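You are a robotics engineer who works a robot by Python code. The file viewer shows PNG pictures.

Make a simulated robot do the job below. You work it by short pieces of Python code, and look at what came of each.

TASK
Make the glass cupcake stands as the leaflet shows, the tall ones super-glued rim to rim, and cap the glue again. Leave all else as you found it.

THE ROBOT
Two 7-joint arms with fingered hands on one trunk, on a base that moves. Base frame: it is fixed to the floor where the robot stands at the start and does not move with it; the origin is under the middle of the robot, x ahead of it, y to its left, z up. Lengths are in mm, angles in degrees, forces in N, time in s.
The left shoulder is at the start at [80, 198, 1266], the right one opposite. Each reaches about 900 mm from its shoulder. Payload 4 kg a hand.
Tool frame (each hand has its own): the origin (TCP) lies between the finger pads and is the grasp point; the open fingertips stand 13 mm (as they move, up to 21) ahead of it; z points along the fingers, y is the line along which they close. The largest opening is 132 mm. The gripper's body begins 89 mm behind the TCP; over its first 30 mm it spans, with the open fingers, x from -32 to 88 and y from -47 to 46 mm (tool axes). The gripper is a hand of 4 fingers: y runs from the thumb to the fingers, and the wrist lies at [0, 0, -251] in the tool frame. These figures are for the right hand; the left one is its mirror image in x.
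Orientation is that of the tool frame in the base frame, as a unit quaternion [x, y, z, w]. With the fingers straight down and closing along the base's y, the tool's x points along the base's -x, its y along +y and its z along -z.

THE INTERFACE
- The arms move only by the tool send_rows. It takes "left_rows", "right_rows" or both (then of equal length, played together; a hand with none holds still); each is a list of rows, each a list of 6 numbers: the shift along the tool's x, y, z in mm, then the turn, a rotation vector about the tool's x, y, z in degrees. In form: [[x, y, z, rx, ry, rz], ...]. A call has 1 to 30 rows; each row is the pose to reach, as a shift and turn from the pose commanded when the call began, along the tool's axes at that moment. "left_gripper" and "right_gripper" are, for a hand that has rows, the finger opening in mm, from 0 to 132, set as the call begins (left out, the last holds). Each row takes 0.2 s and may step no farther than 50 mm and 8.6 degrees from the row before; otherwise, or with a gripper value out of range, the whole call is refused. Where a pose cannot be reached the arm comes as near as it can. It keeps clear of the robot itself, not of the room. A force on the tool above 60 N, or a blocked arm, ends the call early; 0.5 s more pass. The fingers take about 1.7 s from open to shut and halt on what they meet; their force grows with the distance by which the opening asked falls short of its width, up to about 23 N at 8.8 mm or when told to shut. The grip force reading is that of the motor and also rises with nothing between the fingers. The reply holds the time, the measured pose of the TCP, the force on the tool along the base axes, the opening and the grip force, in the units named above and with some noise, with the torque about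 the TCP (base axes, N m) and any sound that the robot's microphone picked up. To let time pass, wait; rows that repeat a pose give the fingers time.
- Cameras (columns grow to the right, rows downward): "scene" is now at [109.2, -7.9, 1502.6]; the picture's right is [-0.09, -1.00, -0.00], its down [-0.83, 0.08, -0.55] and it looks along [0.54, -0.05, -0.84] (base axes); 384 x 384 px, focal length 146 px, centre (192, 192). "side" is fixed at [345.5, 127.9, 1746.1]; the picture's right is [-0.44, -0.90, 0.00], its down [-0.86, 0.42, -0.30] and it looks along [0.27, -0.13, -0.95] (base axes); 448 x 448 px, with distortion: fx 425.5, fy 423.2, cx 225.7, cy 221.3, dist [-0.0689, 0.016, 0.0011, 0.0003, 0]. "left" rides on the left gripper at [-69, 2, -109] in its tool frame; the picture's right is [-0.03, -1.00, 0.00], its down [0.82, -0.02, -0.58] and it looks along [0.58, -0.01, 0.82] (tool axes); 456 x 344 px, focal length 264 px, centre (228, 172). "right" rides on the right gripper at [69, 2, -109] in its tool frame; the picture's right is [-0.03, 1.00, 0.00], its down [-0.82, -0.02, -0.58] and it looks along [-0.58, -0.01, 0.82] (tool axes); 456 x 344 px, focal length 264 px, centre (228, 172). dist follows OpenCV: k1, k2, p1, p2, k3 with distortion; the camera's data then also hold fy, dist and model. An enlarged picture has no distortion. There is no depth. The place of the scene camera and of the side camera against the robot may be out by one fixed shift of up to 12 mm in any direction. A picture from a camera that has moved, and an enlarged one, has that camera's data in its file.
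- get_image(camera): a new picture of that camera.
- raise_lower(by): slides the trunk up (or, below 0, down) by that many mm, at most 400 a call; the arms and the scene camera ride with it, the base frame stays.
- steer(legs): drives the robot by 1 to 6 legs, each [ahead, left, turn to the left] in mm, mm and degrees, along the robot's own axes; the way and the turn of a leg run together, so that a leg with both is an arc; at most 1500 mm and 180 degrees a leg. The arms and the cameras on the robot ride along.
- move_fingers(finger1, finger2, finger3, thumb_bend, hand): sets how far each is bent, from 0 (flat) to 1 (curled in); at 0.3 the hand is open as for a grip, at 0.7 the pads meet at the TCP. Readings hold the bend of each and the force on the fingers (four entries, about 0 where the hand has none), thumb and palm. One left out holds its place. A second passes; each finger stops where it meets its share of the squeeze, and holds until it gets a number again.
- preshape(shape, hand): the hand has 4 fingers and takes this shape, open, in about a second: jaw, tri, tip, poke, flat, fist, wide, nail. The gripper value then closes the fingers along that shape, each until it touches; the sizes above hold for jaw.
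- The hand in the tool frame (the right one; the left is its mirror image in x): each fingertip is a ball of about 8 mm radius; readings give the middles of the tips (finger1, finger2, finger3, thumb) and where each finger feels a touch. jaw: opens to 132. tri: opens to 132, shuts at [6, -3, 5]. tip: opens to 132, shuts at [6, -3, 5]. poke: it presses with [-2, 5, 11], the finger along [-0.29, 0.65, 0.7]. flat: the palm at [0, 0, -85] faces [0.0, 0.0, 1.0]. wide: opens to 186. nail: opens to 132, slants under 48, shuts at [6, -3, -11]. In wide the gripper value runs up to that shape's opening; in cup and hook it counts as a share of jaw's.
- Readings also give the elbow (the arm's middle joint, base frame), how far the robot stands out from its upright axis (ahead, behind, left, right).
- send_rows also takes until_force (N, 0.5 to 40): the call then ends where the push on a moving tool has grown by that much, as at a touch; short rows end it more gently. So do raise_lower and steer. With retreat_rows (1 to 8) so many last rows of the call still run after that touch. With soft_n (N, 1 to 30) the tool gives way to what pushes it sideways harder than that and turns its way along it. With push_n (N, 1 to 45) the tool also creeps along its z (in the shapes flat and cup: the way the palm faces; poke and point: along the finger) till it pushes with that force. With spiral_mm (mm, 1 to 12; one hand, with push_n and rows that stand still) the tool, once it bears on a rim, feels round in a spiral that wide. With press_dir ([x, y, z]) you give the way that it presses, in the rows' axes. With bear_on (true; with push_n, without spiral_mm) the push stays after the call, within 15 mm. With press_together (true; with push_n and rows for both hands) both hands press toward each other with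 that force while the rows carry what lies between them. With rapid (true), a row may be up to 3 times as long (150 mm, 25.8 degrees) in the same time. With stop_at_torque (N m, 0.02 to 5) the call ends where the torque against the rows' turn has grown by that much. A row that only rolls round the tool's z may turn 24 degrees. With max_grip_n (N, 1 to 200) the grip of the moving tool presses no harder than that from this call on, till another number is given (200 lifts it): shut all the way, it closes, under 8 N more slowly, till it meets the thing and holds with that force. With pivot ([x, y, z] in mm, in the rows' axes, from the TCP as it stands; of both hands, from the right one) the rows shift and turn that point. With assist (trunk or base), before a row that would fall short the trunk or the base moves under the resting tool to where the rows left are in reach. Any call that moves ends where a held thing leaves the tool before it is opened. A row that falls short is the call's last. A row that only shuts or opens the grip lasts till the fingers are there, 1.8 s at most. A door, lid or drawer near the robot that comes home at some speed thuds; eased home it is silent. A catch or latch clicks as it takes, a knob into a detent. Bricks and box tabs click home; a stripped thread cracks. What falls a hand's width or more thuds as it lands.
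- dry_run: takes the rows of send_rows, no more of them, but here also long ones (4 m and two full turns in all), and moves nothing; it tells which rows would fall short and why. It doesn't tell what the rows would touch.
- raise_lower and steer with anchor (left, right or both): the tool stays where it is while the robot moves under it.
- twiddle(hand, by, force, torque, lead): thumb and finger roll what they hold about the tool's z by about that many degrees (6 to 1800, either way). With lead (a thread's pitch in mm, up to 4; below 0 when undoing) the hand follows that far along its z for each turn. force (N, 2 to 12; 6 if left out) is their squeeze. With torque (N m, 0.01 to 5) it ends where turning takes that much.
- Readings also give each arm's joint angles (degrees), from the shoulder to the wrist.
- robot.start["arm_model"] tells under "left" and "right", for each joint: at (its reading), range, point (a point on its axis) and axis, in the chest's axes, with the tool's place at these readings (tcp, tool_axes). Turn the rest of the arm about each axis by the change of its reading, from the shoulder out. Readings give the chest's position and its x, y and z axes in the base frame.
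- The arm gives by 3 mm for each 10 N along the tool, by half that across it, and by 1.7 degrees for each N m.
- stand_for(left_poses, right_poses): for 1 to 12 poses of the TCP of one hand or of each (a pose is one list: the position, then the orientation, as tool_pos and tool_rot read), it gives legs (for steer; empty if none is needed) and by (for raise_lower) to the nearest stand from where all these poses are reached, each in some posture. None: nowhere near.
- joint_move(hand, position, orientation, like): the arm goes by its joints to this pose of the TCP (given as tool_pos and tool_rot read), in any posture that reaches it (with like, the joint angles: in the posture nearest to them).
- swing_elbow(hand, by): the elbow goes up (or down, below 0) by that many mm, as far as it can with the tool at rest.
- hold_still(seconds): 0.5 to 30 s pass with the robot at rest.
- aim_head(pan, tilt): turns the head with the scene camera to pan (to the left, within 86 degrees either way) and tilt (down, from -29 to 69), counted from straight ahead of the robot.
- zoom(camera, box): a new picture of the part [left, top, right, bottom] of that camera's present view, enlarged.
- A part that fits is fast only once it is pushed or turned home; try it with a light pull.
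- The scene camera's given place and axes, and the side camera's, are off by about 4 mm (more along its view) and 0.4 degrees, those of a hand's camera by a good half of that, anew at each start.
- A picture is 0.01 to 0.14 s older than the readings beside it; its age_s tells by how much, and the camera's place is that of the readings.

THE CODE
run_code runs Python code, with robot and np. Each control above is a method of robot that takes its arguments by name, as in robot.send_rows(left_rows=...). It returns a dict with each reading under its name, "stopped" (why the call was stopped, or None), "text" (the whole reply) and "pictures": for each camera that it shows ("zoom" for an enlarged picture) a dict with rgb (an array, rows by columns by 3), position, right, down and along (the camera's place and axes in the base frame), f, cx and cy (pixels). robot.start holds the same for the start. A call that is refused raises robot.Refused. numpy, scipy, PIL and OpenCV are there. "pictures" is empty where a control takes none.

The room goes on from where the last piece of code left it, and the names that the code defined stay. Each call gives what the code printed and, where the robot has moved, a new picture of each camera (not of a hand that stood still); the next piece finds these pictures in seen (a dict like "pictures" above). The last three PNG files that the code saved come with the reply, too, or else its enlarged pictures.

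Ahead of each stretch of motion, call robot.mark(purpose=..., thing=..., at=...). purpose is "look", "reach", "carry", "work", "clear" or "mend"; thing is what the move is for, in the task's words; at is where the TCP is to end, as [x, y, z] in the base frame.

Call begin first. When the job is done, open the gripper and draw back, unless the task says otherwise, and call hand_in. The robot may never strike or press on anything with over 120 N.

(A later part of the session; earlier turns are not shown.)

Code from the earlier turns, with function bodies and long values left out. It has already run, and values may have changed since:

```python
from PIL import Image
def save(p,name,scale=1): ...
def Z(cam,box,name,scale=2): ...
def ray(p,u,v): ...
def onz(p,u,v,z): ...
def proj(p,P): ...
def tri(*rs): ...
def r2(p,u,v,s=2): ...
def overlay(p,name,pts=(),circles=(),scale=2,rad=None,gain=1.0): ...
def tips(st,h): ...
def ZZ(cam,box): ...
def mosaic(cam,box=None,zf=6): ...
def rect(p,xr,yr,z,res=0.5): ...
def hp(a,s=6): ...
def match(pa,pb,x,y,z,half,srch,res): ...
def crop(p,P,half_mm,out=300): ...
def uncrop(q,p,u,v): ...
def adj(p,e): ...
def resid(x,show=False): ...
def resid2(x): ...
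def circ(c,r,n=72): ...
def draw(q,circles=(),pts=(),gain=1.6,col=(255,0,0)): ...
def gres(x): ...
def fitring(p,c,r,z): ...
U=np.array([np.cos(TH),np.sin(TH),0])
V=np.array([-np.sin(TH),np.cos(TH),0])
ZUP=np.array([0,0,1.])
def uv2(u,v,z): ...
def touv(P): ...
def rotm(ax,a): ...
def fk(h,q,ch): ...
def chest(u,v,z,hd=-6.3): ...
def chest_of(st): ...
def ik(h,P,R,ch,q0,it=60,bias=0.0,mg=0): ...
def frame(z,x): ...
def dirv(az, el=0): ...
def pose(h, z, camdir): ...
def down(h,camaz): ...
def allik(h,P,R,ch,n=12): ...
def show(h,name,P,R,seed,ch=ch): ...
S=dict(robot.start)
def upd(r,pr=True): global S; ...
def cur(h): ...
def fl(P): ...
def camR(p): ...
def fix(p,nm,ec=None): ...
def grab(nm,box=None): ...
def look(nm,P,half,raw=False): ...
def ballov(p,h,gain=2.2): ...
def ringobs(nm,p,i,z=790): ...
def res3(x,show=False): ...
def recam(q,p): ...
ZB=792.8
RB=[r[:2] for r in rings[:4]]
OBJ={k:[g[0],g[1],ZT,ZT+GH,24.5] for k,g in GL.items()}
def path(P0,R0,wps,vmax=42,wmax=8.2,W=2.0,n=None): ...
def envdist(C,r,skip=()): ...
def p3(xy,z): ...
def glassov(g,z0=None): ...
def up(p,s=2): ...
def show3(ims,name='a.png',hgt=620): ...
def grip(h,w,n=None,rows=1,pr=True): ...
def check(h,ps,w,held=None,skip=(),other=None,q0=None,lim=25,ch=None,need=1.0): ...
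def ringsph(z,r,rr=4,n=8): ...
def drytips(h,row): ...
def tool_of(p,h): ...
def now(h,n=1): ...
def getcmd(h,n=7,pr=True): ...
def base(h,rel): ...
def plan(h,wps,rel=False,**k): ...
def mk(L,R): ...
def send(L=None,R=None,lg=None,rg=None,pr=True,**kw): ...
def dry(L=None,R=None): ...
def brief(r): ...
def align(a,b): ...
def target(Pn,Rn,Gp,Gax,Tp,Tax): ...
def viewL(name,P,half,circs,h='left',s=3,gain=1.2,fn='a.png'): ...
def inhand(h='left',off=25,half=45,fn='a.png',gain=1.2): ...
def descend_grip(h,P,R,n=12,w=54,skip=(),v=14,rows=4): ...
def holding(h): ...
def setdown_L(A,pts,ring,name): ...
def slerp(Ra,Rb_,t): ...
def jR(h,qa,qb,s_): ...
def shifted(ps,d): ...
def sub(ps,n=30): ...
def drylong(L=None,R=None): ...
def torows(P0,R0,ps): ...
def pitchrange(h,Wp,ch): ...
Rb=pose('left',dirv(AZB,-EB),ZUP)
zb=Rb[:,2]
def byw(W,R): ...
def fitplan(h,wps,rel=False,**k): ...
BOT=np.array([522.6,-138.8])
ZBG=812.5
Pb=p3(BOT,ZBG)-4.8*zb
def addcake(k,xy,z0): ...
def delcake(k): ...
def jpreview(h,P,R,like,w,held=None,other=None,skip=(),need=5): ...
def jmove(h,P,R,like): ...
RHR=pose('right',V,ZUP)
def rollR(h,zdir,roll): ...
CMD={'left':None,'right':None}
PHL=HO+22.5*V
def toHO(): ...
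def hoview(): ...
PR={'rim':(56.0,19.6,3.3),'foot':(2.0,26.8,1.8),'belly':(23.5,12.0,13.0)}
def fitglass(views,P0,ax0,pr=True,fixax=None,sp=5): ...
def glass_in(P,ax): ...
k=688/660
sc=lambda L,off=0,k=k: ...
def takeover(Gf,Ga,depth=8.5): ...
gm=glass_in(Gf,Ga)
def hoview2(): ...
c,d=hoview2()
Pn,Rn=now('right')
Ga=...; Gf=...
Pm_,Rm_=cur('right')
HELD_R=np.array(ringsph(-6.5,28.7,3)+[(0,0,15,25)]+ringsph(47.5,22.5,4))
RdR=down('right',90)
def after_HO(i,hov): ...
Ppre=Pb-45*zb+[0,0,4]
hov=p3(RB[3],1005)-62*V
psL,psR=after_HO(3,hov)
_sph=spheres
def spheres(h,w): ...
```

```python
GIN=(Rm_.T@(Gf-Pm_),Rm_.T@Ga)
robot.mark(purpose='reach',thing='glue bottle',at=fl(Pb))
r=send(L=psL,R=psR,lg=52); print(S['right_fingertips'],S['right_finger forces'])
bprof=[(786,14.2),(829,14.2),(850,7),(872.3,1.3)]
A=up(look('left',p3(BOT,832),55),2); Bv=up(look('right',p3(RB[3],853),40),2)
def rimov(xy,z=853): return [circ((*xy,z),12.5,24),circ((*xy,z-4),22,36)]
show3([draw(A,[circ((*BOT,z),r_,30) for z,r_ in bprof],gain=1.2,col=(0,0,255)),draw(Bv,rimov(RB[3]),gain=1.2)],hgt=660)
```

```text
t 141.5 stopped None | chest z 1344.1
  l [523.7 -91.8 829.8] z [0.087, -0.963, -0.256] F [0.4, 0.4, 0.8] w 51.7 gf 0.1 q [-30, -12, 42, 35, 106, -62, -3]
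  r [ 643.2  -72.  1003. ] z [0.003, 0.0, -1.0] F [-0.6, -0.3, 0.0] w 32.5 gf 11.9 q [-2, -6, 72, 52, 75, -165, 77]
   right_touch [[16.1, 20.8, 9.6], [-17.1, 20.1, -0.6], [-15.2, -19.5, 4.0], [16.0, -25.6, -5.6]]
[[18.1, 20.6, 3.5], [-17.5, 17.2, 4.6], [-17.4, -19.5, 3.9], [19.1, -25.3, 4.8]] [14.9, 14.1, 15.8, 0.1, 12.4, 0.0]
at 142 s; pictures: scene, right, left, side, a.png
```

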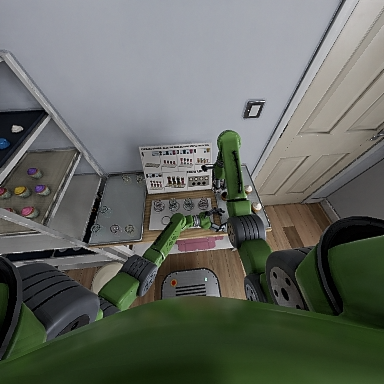

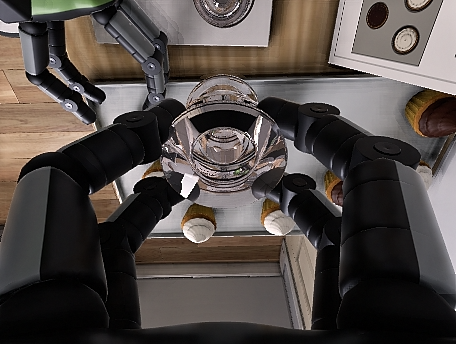

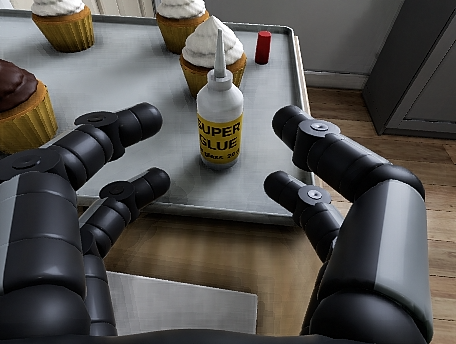

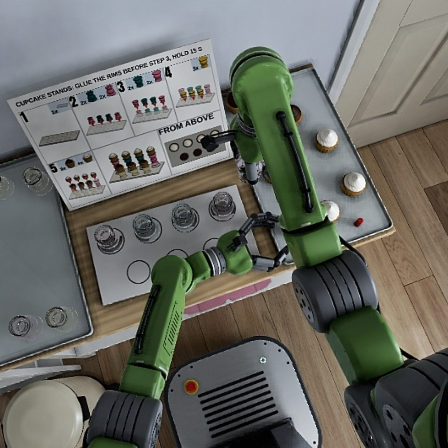

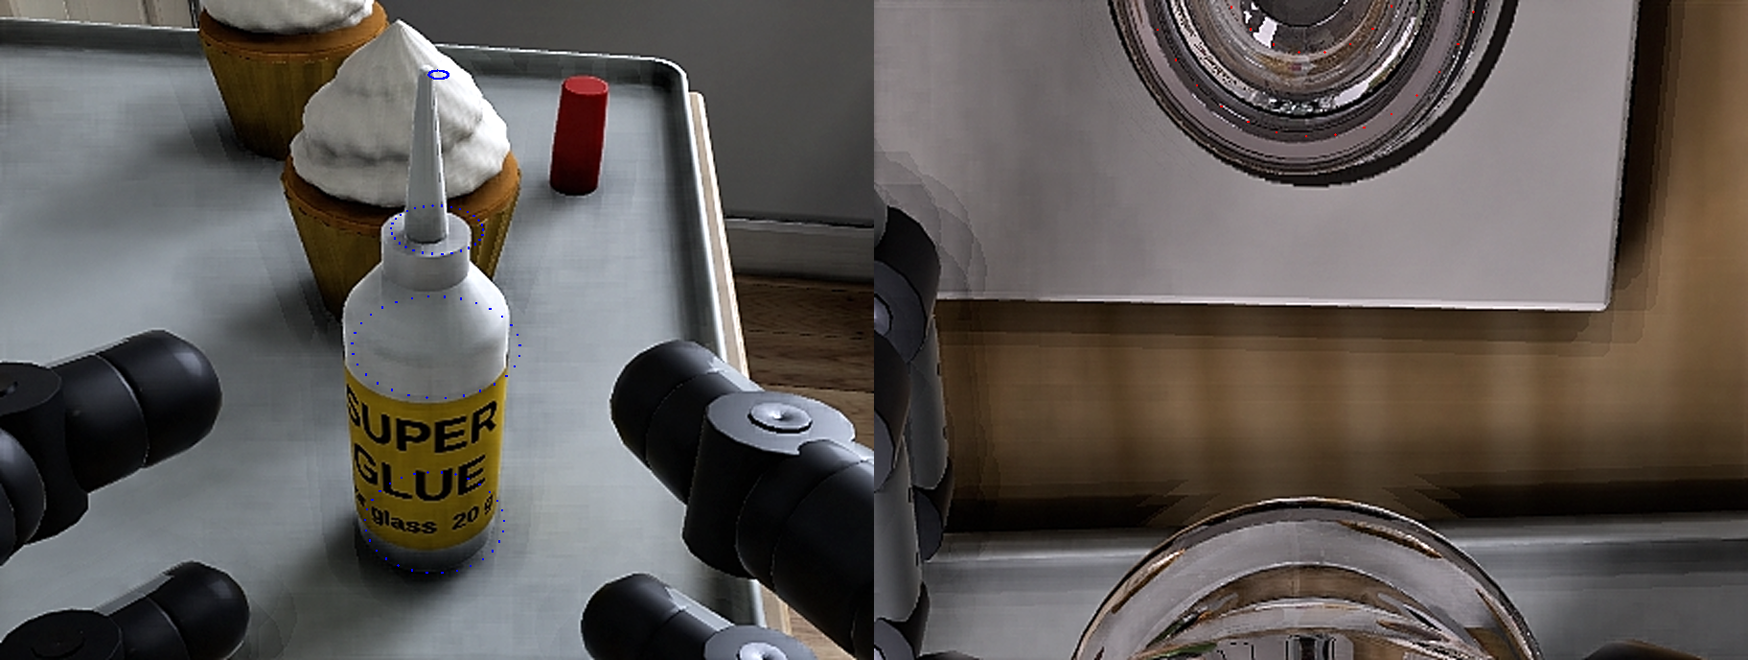

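```python
SV=[crop(look('side',p3(RB[i],825),45),p3(RB[i],825),45,440) for i in range(4)]
CV=[crop(look('scene',p3(RB[i],825),45),p3(RB[i],825),45,440) for i in range(4)]
Image.fromarray(np.vstack([np.hstack([draw(x,rimov(RB[i])+[circ((*RB[i],ZB+1.8),28.9,36)],gain=1.3) for i,x in enumerate(row)]) for row in (SV,CV)])).save('a.png')
for i in range(4): print(fitring(SV[i],RB[i],31,ZB),RB[i])
```

```text
[690.8 255.5  31. ] [691.  255.3]
[677.3 166.7  31. ] [677.4 166.8]
[663.9  77.9  31. ] [663.7  78.1]
[649.9 -10.9  31.2] [650.2 -10.8]
at 142 s; pictures: a.png
```

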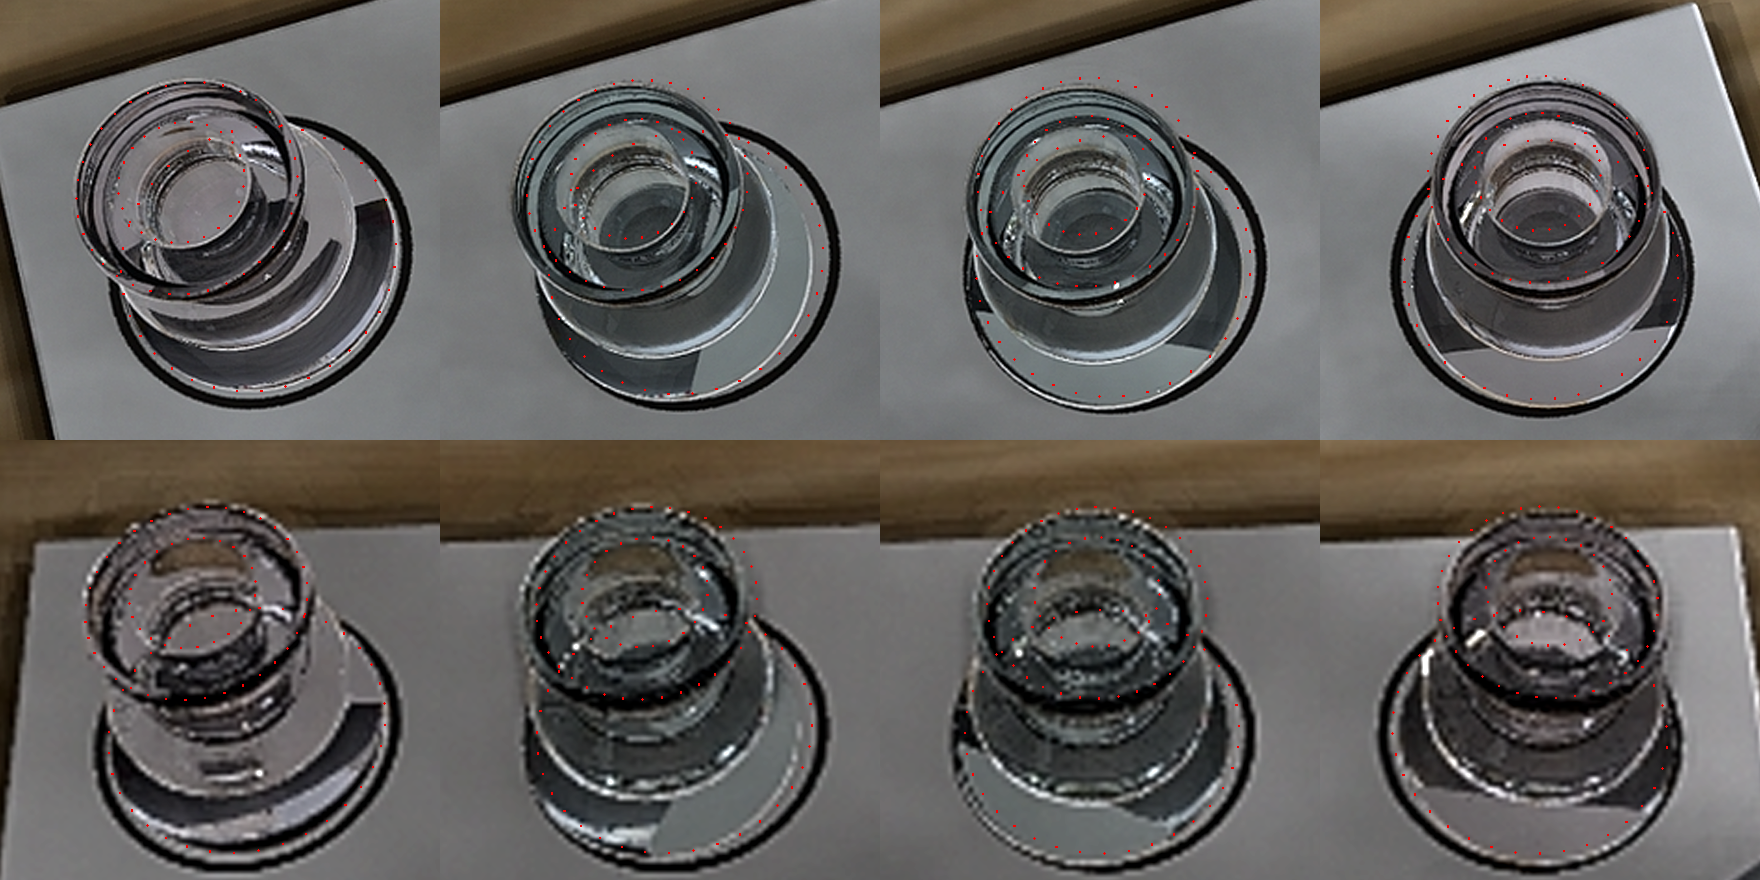

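```python
ST=[]
for i,o in enumerate([(0,0),(-7.5,6),(-6.5,10.5),(3.5,7.5)]):
    uv=proj(SV[i],p3(RB[i],849))[0]+o; ST.append(onz(SV[i],*uv,849)[:2]); print(ST[-1]-RB[i]); OBJ['B%d'%i][:2]=ST[-1]
BOT=BOT+1.8*U[:2]; Pb=p3(BOT,ZBG)-4.8*zb; OBJ['bottle'][:2]=BOT; OBJ['nozzle'][:2]=BOT
psL=plan('left',[(Pb,Rb,14)]); check('left',psL,52)
r=send(L=psL,pr=False)
r=grip('left',22,3.5,rows=4)
A=up(look('left',p3(BOT,835),55),2); Image.fromarray(draw(A,[circ((*BOT,z),r_,30) for z,r_ in bprof],gain=1.2,col=(0,0,255))).save('a.png')
```

```text
[-0.  0.]
[-0.5  1.8]
[-1.5  2.1]
[-1.8  0.1]
 check left 6 rows; ik (0.0, 0.0, 5) q [-35.    1.2  28.1  34.3 108.3 -56.   -7.5] {'table': (3.8, 5, 10), 'board': (13.4, 5, 19), 'lips': (4.3, 5, 12), 'bottle': (10.4, 4, 5), 'nozzle': (19.4, 3, 5)}
t 145.9 stopped None | chest z 1346.6
  l [ 524.7 -133.5  813.3] z [0.087, -0.963, -0.256] F [0.5, -0.5, 0.1] w 23.7 gf 3.7 q [-35, 0, 33, 28, 111, -56, -11]
  r [ 643.1  -72.3 1002.9] z [0.003, 0.0, -1.0] F [-0.7, 0.7, -0.2] w 32.5 gf 11.7 q [-2, -6, 71, 53, 75, -165, 77]
   left_mean force [-0.19, -0.03, 0.16]
   left_touch [[-18.5, 13.4, 2.7], [18.1, 13.0, 5.7], [18.2, -15.3, 5.9], [-18.3, -13.4, 3.2]]
   right_mean force [-0.04, 0.12, -0.18]
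   right_touch [[14.5, 19.7, 9.7], [-17.3, 19.0, -0.8], [-14.7, -20.2, 4.1], [15.7, -25.4, -5.5]]
   tips [[-18.2, 19.7, 5.2], [17.7, 19.6, 5.0], [18.1, -21.0, 4.8], [-19.0, -18.9, 4.8]] ff [1.7, 1.7, 1.7, 0.0, 1.9, 0.0]
at 146 s; pictures: scene, left, side, a.png
```

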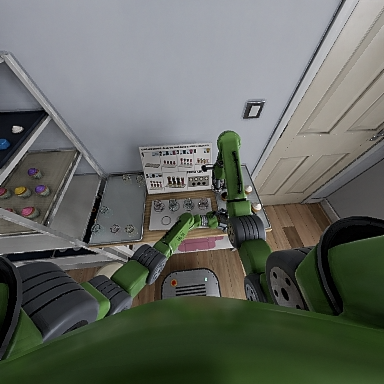

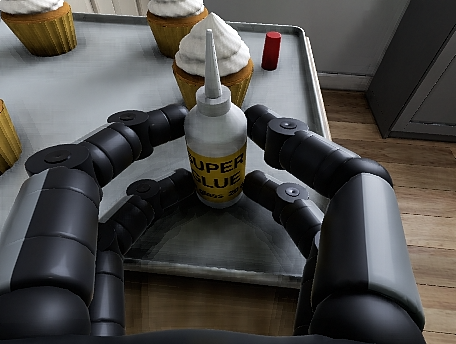

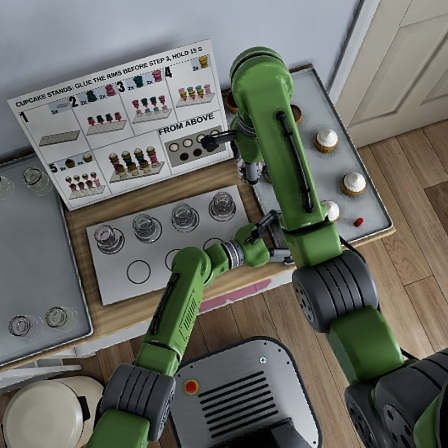

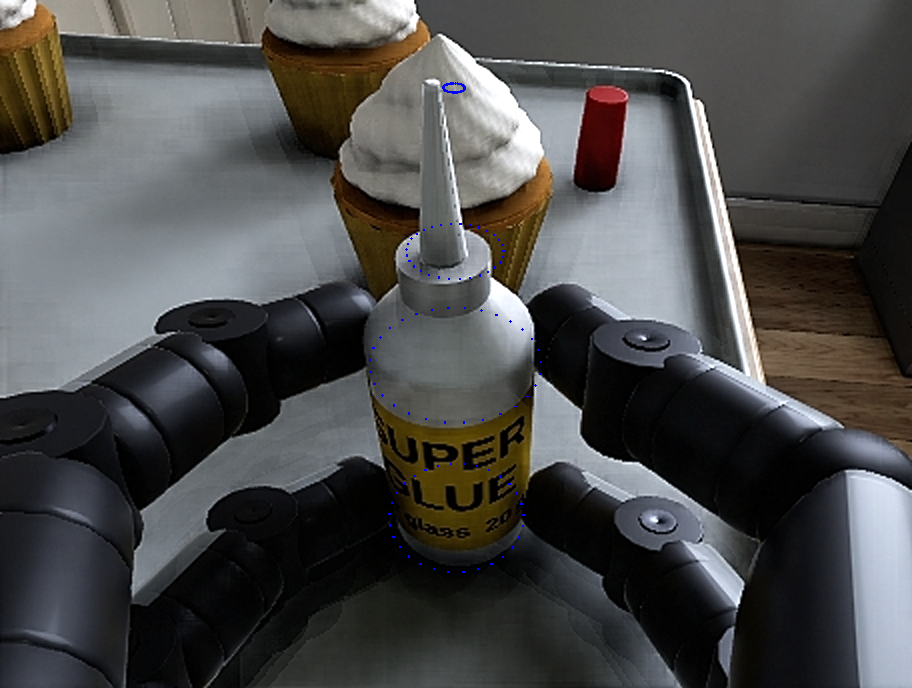

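```python
def nozzle_from(A,uv,zt=-13.0):
    Pn,Rn=tool_of_fixed(A,'left'); o,d=ray(A,*uv); o=Rn.T@(o-Pn); d=Rn.T@d
    return o+d*(zt-o[2])/d[2]
def tool_of_fixed(p,h): return now(h)
NZ=nozzle_from(A,(431,81)); print(NZ)
def heldB(NZ):
    mid=np.array([0,0,3.5]); ax=(NZ-mid)/np.linalg.norm(NZ-mid)
    return np.array([(*(mid+ax*t),r_) for t,r_ in((-17,13),(-5,14.3),(15,14.3),(34,7),(45,3),(np.linalg.norm(NZ-mid)-1.3,1.3))])
ZR=853.5; AZG=-58; EG=20
Rg=rollR('left',dirv(AZG,-EG),180)
def tip2tcp(T,R=None): return T-(Rg if R is None else R)@NZ
def rimpt(i,ang,h,r=16.5): return p3(ST[i],ZR+h)+r*dirv(ang)
A0=180+AZG  # start on the side nearest the hand
def to_glue(i,h=12):
    P0,R0=base('left',False); Pe=tip2tcp(rimpt(i,A0,h))
    m1=P0+[0,0,75]+25*V; m2=Pe+[0,0,22]-45*U; 
    return fitplan('left',[(P0+[0,0,28],R0,14),(m1,rollR('left',dirv(-80,-16),35),25),((m1+m2)/2+[0,0,12],rollR('left',dirv(-70,-18),95),40),(m2,rollR('left',dirv(-62,-20),150),40),(Pe+[0,0,8],Rg,20),(Pe,Rg,8)])
psL=to_glue(3)
RtR=pose('right',dirv(90,-72),dirv(90,18))
psR=fitplan('right',[(p3(ST[3],1012)-58*V,RtR,10)])
check('left',psL,24,heldB(NZ),skip=('bottle','nozzle'),other=('right',-32,psR),need=None); t=dry(L=psL,R=psR)
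```

```text
[-58.1   2.4 -13. ]
 check left 26 rows; ik (0.0, 0.0, 25) q [ -22.2   -8.9   20.    81.7   68.4  -48.9 -138.5] {'table': (3.9, 0, 27), 'board': (17.0, 0, 19), 'lips': (7.8, 0, 12), 'B3': (12.5, 25, 32), 'otherhand': (7.9, 21, 15)}
 dry: every row is in reach
at 146 s; pictures: scene, side
```

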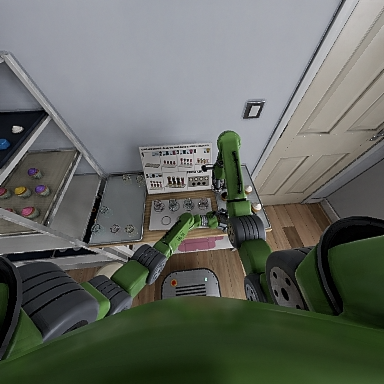

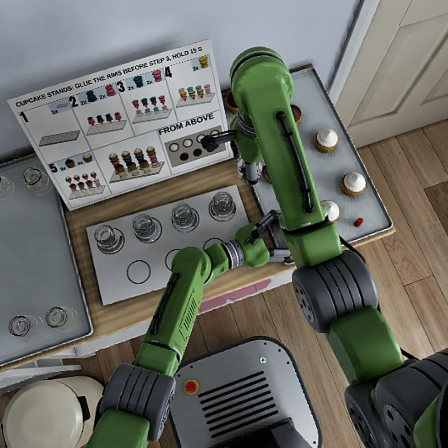

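```python
def Rwait(i): return p3(ST[i],1042)-62*V
psR=fitplan('right',[(Rwait(3),RtR,12)])
check('left',psL,24,heldB(NZ),skip=('bottle','nozzle'),other=('right',-32,psR))
circle=[(tip2tcp(rimpt(3,A0+t_,3)),Rg) for t_ in np.linspace(0,360,13)]
check('left',circle,24,heldB(NZ),skip=('bottle','nozzle'),other=('right',-32,psR[-1:]),q0=[-22,-9,20,82,68,-49,-138])
assert 'every row' in dry(L=psL,R=psR)
robot.mark(purpose='carry',thing='glue bottle to the rim of the right stand',at=fl(psL[-1][0]))
r=send(L=psL,R=psR); print(S['left_fingertips'],S['left_finger forces'])
def glueview(i,fn='a.png',half=32,extra=()):
    Pn,Rn=now('left'); Tp=Pn+Rn@NZ; C=p3(ST[i],ZR)
    a=up(look('left',(Tp+C)/2,half),2); b=up(look('right',C,half),2)
    show3([draw(x,rimov(ST[i],ZR)+list(extra),[Tp],gain=1.3) for x in(a,b)],fn,660); print('tip',Tp,'rel',touv(Tp-C)); return a,b
a,b=glueview(3)
c=crop(look('side',p3(ST[3],860),45),p3(ST[3],860),45,600); d=crop(look('scene',p3(ST[3],860),45),p3(ST[3],860),45,600); Pn,Rn=now('left')
show3([draw(x,rimov(ST[3],ZR),[Pn+Rn@NZ],gain=1.3) for x in(c,d)],'b.png',600)
```

```text
check left 26 rows; ik (0.0, 0.0, 25) q [ -22.2   -8.9   20.    81.7   68.4  -48.9 -138.5] {'table': (3.9, 0, 27), 'board': (17.0, 0, 19), 'lips': (7.8, 0, 12), 'B3': (12.5, 25, 32)}
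 check left 13 rows; ik (0.0, 0.0, 12) q [ -22.2   -5.3   12.7   84.7   68.9  -48.4 -139.4] {'B3': (3.5, 12, 32), 'B2': (6.2, 8, 26)}
 dry: every row is in reach
t 151.6 stopped None | chest z 1353.2
  l [657.9 -22.1 915.3] z [0.498, -0.796, -0.345] F [-1.1, -0.6, 0.7] w 23.4 gf 2.0 q [-22, -12, 27, 76, 70, -48, -141]
  r [ 641.4  -74.  1043.1] z [0.001, 0.306, -0.952] F [0.6, -0.1, -1.6] w 32.1 gf 11.9 q [8, -8, 86, 38, 88, -158, 69]
   left_touch [[-17.6, 13.8, 3.7], [18.2, 13.8, 5.5], [18.2, -14.2, 6.4], [-17.8, -12.2, 2.9]]
   right_touch [[14.8, 19.8, 9.6], [-17.3, 20.4, -1.8], [-16.2, -20.4, 4.6], [15.8, -25.0, -5.6]]
[[-18.0, 19.2, 4.3], [17.7, 19.6, 5.0], [18.1, -21.0, 4.8], [-19.2, -18.4, 5.4]] [2.3, 2.3, 2.2, 0.0, 2.4, 0.0]
tip [643.4   3.7 865.6] rel [-6.6 13.7 12.1]
at 152 s; pictures: scene, right, left, side, a.png, b.png
```

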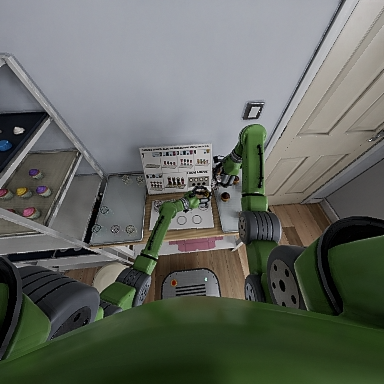

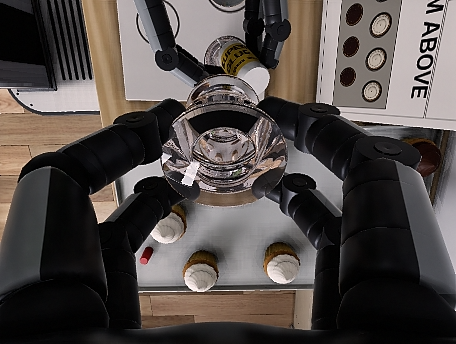

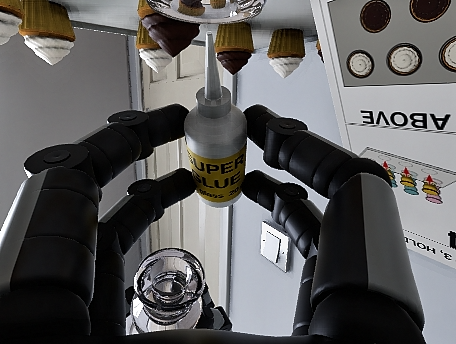

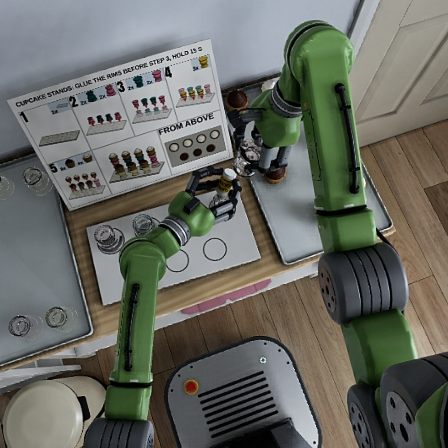

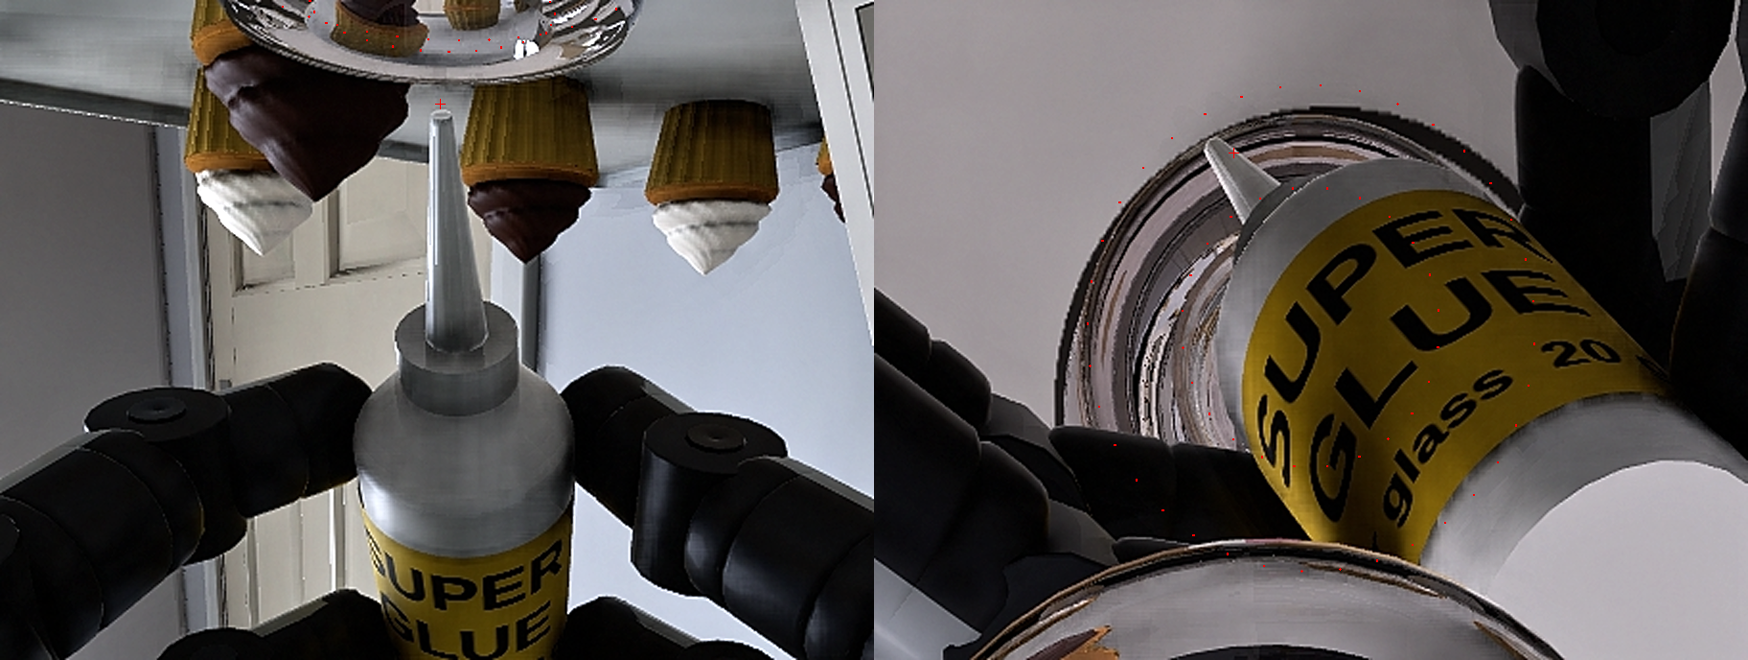

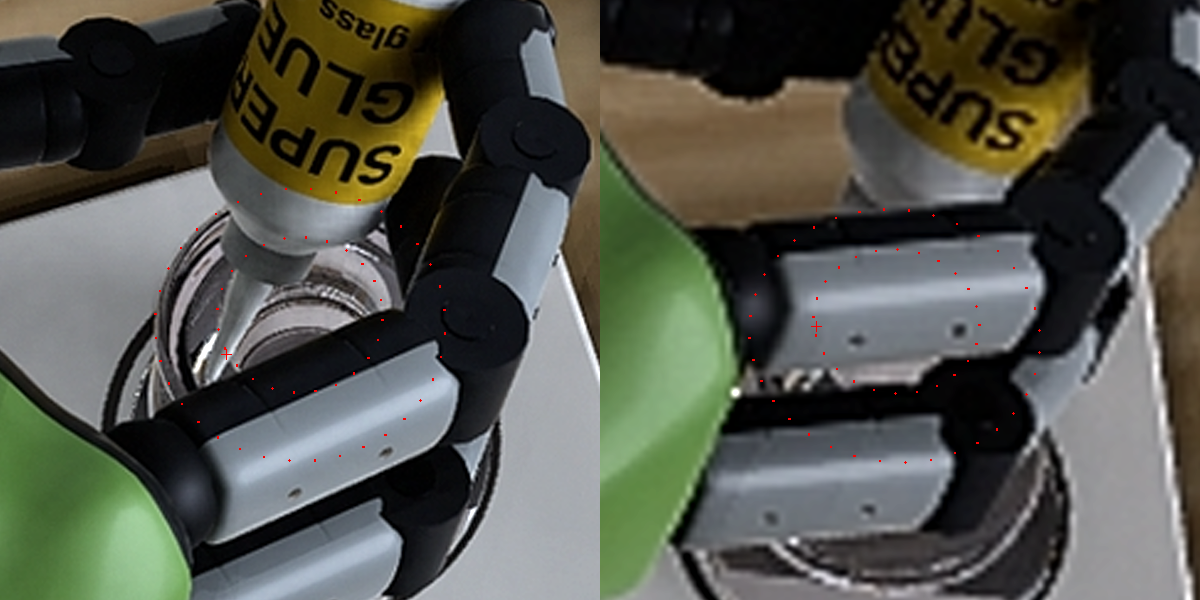

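```python
Pn,Rn=now('left')
for nm,rs in (('L+side',[ray(a,441*k,115*k),ray(c,204,383)]),('L+R',[ray(a,441*k,115*k),ray(b,(1208-875)*k,143*k)])):
    Tp,e=tri(*rs); print(nm,Tp,e,'tool',Rn.T@(Tp-Pn),'rel',touv(Tp-p3(ST[3],ZR)))
a2=up(look('left',p3(ST[3],ZR),30),3)
Image.fromarray(draw(a2,[circ((*ST[3],ZR),12.5,48),circ((*ST[3],ZR),20.5,72)],gain=1.2)[:500]).save('a.png')
print(a2['position'],Pn,cur('left')[0],CMD['left'][0])
```

```text
L+side [640.7   9.1 867.7] [0.5, 0.5] tool [-58.2   2.5 -19.4] rel [-9.9 18.8 14.2]
L+R [641.9   5.  866.8] [0.9, 0.9] tool [-57.6   3.2 -15.2] rel [-8.2 14.9 13.3]
[608.3  90.  887.8] [659.8 -24.2 915.6] [657.9 -22.1 915.3] [657.3 -23.7 915.6]
at 152 s; pictures: a.png
```

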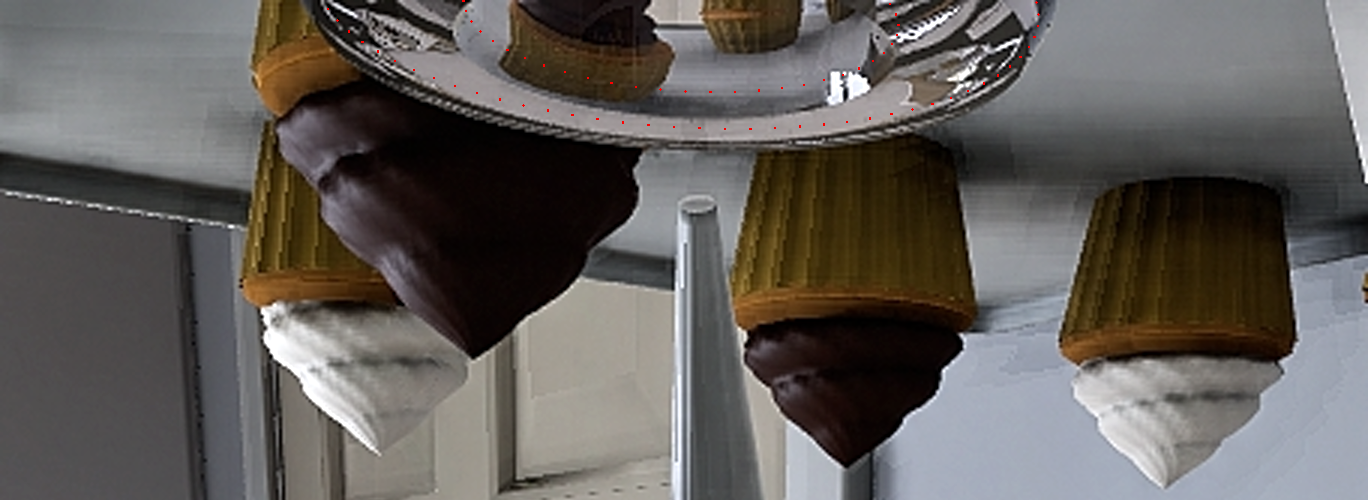

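```python
ZR=854.5
Tp=p3(ST[3],867.6)-9.4*U+18.3*V
Pc_,Rc_=base('left',False); NZc=Rc_.T@(Tp-Pc_); NZ=np.array([-58.2,2.5,-19.0]); print(NZc)
def tip2tcp(T,R=None): return T-(Rg if R is None else R)@NZc
robot.mark(purpose='work',thing='super glue on the rim',at=fl(tip2tcp(rimpt(3,A0,3))))
psL=plan('left',[(tip2tcp(rimpt(3,A0,3)),Rg,4)],W=1); r=send(L=psL,pr=False)
r1=robot.send_rows(left_rows=[[0]*6]*5,left_gripper=0,max_grip_n=9)
r2=robot.send_rows(left_rows=[[0]*6],left_gripper=22,max_grip_n=3.5)
upd(r1); print(r1['left_finger forces']); upd(r2); print(r2['left_finger forces'])
a,b=glueview(3,half=26)
```

```text
[-57.5   0.7 -17.5]
t 154.4 stopped None | chest z 1353.2
  l [658.4 -27.2 905.9] z [0.5, -0.795, -0.343] F [0.0, 0.6, -0.6] w 22.7 gf 8.5 q [-23, -11, 26, 74, 71, -46, -143]
  r [ 641.5  -74.  1043.1] z [0.001, 0.306, -0.952] F [-0.2, 0.4, -2.3] w 32.1 gf 12.2 q [8, -8, 86, 38, 88, -158, 69]
   left_mean force [0.02, -0.02, -0.31]
   left_touch [[-18.9, 13.0, 3.6], [18.0, 13.2, 6.1], [17.9, -14.0, 5.8], [-18.0, -12.4, 3.8]]
   right_mean force [0.13, -0.14, -1.54]
   right_touch [[14.4, 20.2, 8.4], [-16.4, 19.5, -2.5], [-14.2, -19.7, 4.7], [16.1, -24.7, -6.1]]
[6.8, 7.2, 6.9, 0.0, 6.9, 0.1]
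t 155.1 stopped None | chest z 1353.2
  l [658.4 -27.2 905.9] z [0.5, -0.795, -0.343] F [0.5, 0.4, -0.4] w 22.1 gf 0.1 q [-23, -11, 26, 74, 71, -46, -143]
  r [ 641.5  -74.  1043.1] z [0.001, 0.306, -0.952] F [0.3, -1.0, -1.5] w 32.1 gf 11.5 q [8, -8, 86, 38, 88, -158, 69]
   left_mean force [0.16, -0.16, -0.25]
   left_touch [[-17.9, 13.1, 3.9], [18.4, 12.7, 6.7], [18.0, -13.5, 7.3], [-18.1, -11.5, 3.3]]
   right_mean force [-0.17, -0.32, -1.64]
   right_touch [[14.7, 20.2, 9.2], [-16.3, 19.8, -1.9], [-15.1, -20.0, 5.0], [15.7, -25.7, -6.6]]
[1.1, 1.1, 1.0, 0.0, 1.1, 0.0]
tip [642.7   3.5 857.8] rel [-7.2 13.5  3.3]
at 155 s; pictures: scene, left, side, a.png
```

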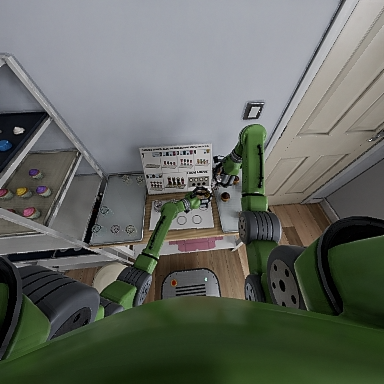

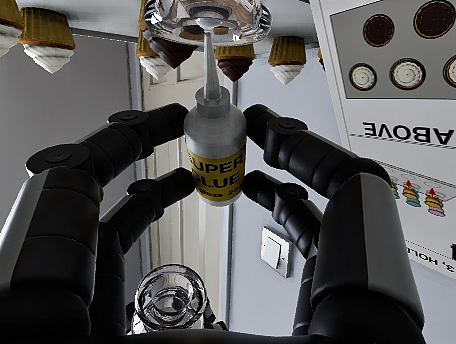

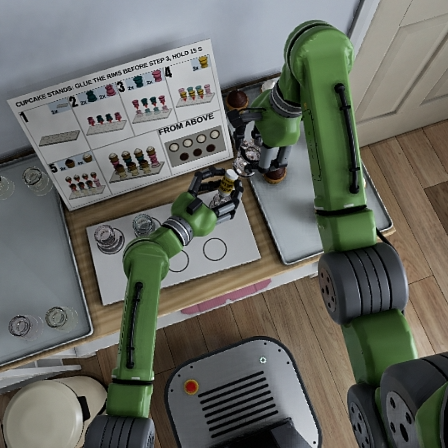

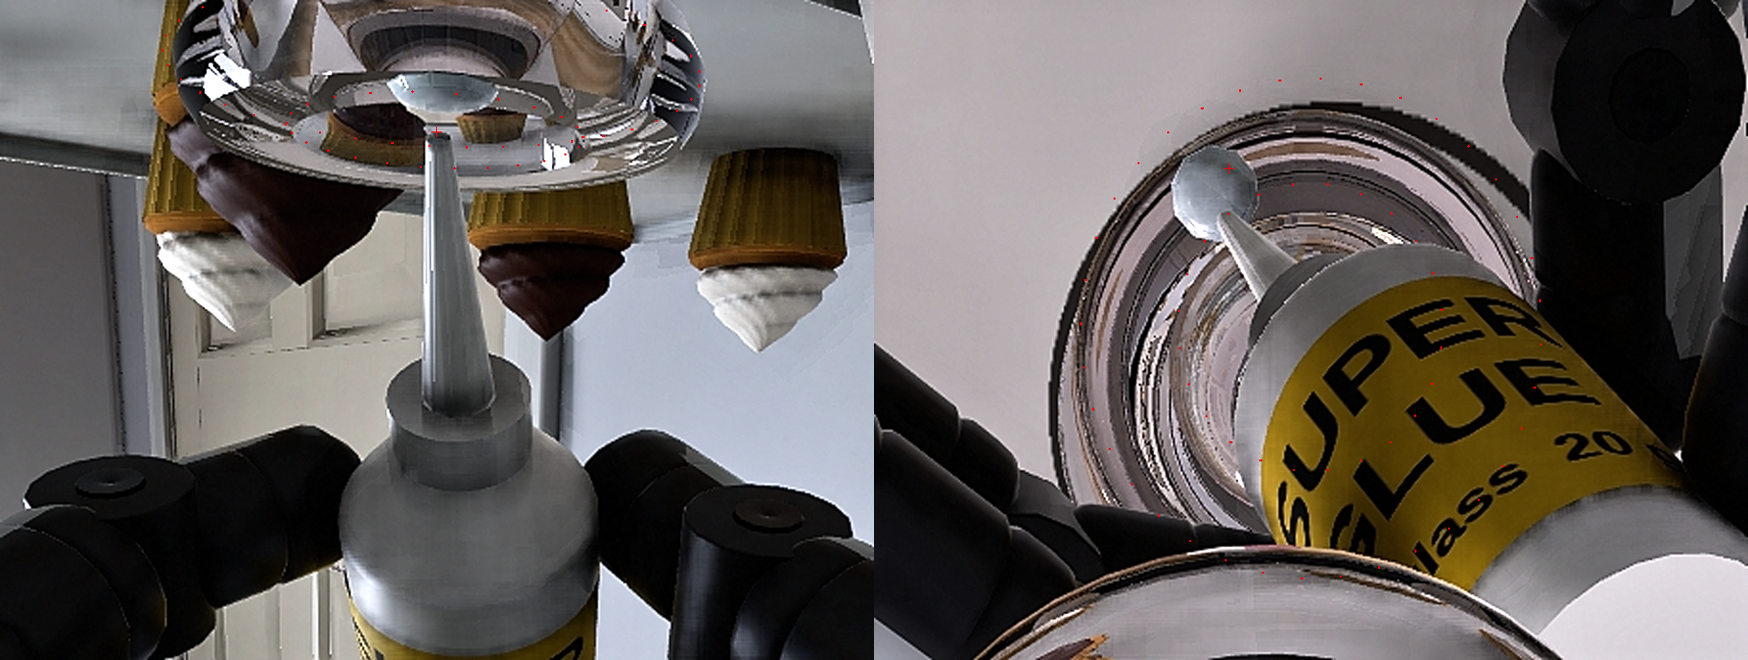

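```python
def bead(i,n=16,a0=0,a1=340,shift=-1.0,h=3.2,lead=0,f=9):
    base('left',False)
    angs=[a0]*lead+list(np.linspace(a0,a1,n+1)[1:])
    ps=[(tip2tcp(rimpt(i,A0+t_,h,16.7)+shift*dirv(A0)),Rg) for t_ in angs]
    a_=mk(ps,None)
    r1=robot.send_rows(left_gripper=0,max_grip_n=f,**a_)
    r2=robot.send_rows(left_rows=[[0]*6],left_gripper=22,max_grip_n=3.5)
    upd(r1,False); print(r1['t'],r1['stopped'],r1['left_finger forces']); upd(r2); print(r2['left_finger forces'])
    CMD['left']=None if r1['stopped'] else ps[-1]
bead(3)
a,b=glueview(3,half=26)
```

```text
158.8 None [7.0, 7.6, 7.2, 0.0, 7.1, 0.0]
t 159.5 stopped None | chest z 1353.2
  l [663.6 -25.8 905.5] z [0.5, -0.795, -0.343] F [0.5, 0.2, -0.7] w 23.4 gf 0.0 q [-22, -10, 25, 74, 71, -46, -144]
  r [ 641.5  -74.  1043.1] z [0.001, 0.306, -0.952] F [-0.7, 0.4, -1.8] w 32.1 gf 12.3 q [8, -8, 86, 38, 88, -158, 69]
   left_mean force [-0.1, 0.25, 0.04]
   left_touch [[-18.2, 13.2, 3.3], [16.7, 12.7, 7.9], [18.2, -14.4, 6.6], [-17.9, -12.0, 3.4]]
   right_mean force [0.09, 0.03, -1.77]
   right_touch [[14.9, 20.7, 9.1], [-16.7, 20.1, -2.4], [-14.5, -20.0, 4.9], [16.0, -24.7, -6.1]]
[0.6, 0.5, 0.3, 0.0, 0.6, 0.0]
tip [646.4   5.5 857.2] rel [-3.7 15.9  2.7]
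at 159 s; pictures: scene, left, side, a.png
```

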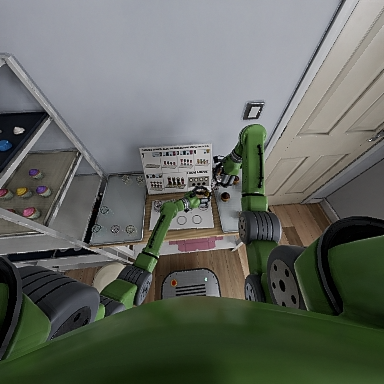

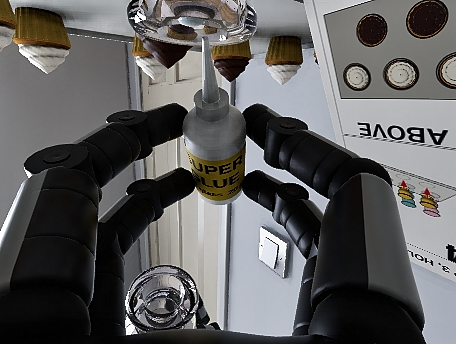

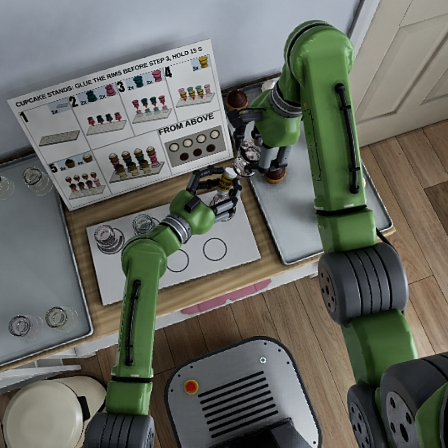

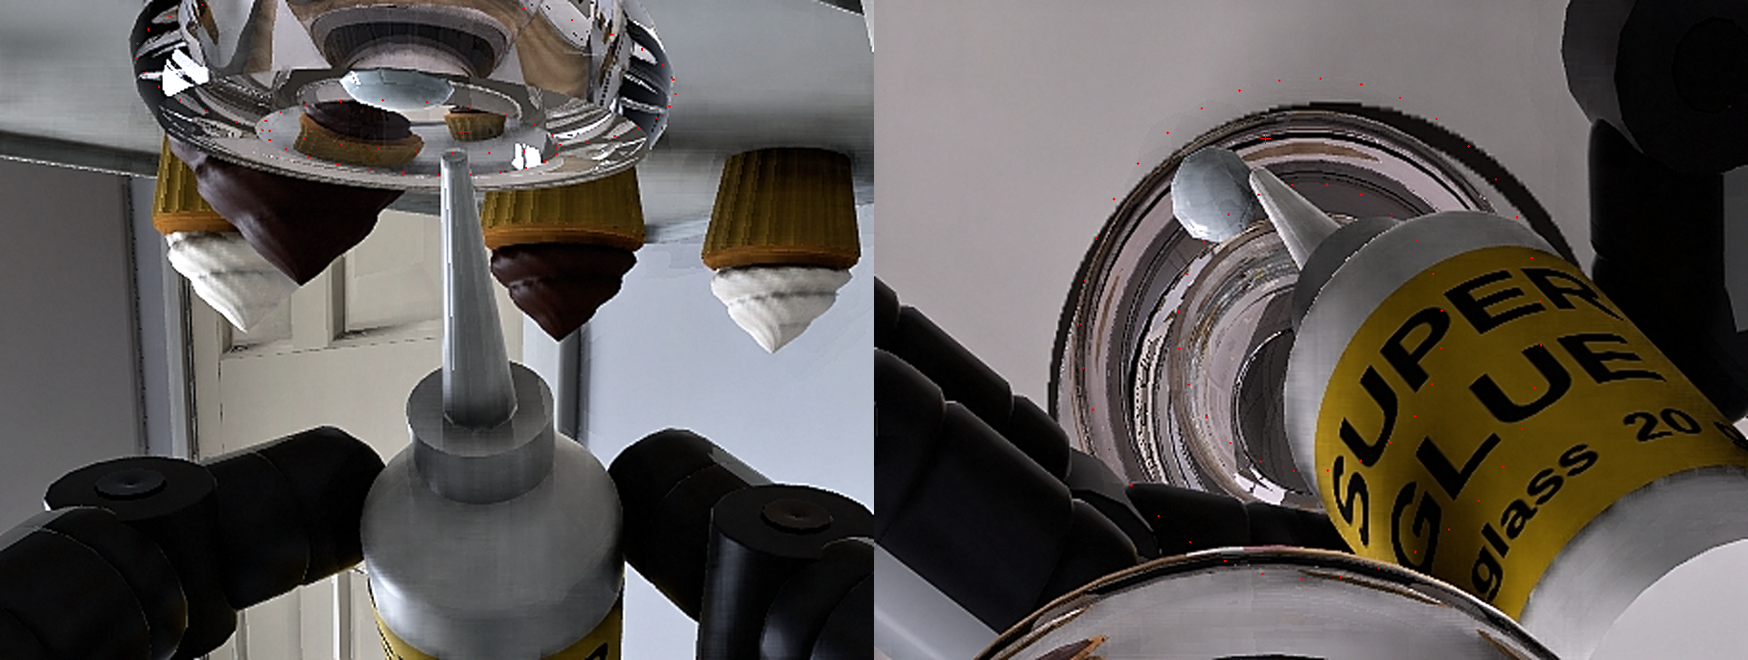

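```python
a=up(look('left',p3(ST[3],ZR),25),3); Image.fromarray(draw(a,gain=1.3)[:520]).save('a.png')
b=up(look('right',p3(ST[3],ZR),45),3); Image.fromarray(draw(b,gain=1.3)).save('b.png')
c=crop(look('side',p3(ST[3],830),55),p3(ST[3],830),55,800); d=crop(look('scene',p3(ST[3],830),55),p3(ST[3],830),55,800)
show3([draw(x,gain=1.3) for x in(c,d)],'c.png',800)
print(r1['text'] if False else S['text'])
```

```text
t: 159.5
left_tool_pos: [663.6, -25.8, 905.5]
left_tool_rot: [0.695, -0.434, 0.485, 0.305]
left_contact_force: [0.5, 0.2, -0.7]
left_mean force: [-0.1, 0.25, 0.04]
left_wrist_torque: [0.0, 0.01, 0.02]
left_width: 23.4
left_gripper_force: 0.0
left_shape: jaw
left_bend: [0.62, 0.63, 0.62, 0.64]
left_finger forces: [0.6, 0.5, 0.3, 0.0, 0.6, 0.0]
left_fingertips: [[-17.6, 21.1, 5.4], [18.1, 19.9, 5.0], [18.0, -21.1, 5.1], [-18.8, -18.3, 4.9]]
left_touch: [[-18.2, 13.2, 3.3], [16.7, 12.7, 7.9], [18.2, -14.4, 6.6], [-17.9, -12.0, 3.4]]
left_joint angles: [-22.1, -9.8, 24.9, 73.9, 71.2, -46.5, -143.6]
left_elbow: [291.2, 330.7, 1033.7]
right_tool_pos: [641.5, -74.0, 1043.1]
right_tool_rot: [0.736, 0.659, 0.116, -0.103]
right_contact_force: [-0.7, 0.4, -1.8]
right_mean force: [0.09, 0.03, -1.77]
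right_wrist_torque: [-0.05, 0.03, 0.0]
right_width: 32.1
right_gripper_force: 12.3
right_shape: jaw
right_bend: [0.62, 0.64, 0.63, 0.59]
right_finger forces: [14.7, 15.0, 17.0, 0.0, 13.5, 0.0]
right_fingertips: [[18.1, 20.6, 3.5], [-17.5, 17.2, 4.6], [-17.4, -19.5, 3.9], [17.5, -24.9, 4.0]]
right_touch: [[14.9, 20.7, 9.1], [-16.7, 20.1, -2.4], [-14.5, -20.0, 4.9], [16.0, -24.7, -6.1]]
right_joint angles: [8.4, -8.0, 85.6, 37.7, 88.5, -157.9, 69.2]
right_elbow: [346.4, -76.1, 1184.9]
left joints allow a turn about the tool's z of: [30.0, -350.0]
trunk travel left (down, up): [-758.0, 82.0]
robot x, y, heading: [145.9, 162.7, -6.0]
stands out: [579.0, 275.0, 285.0, 320.0]
chest position: [149.5, 165.3, 1353.2]
chest axes: [[0.9943, -0.1064, -0.0022], [0.1064, 0.9943, 0.0006], [0.0021, -0.0008, 1.0]]
head pan, tilt: [-5.4, 56.8]
stops so far: 3
at 159 s; pictures: a.png, b.png, c.png
```

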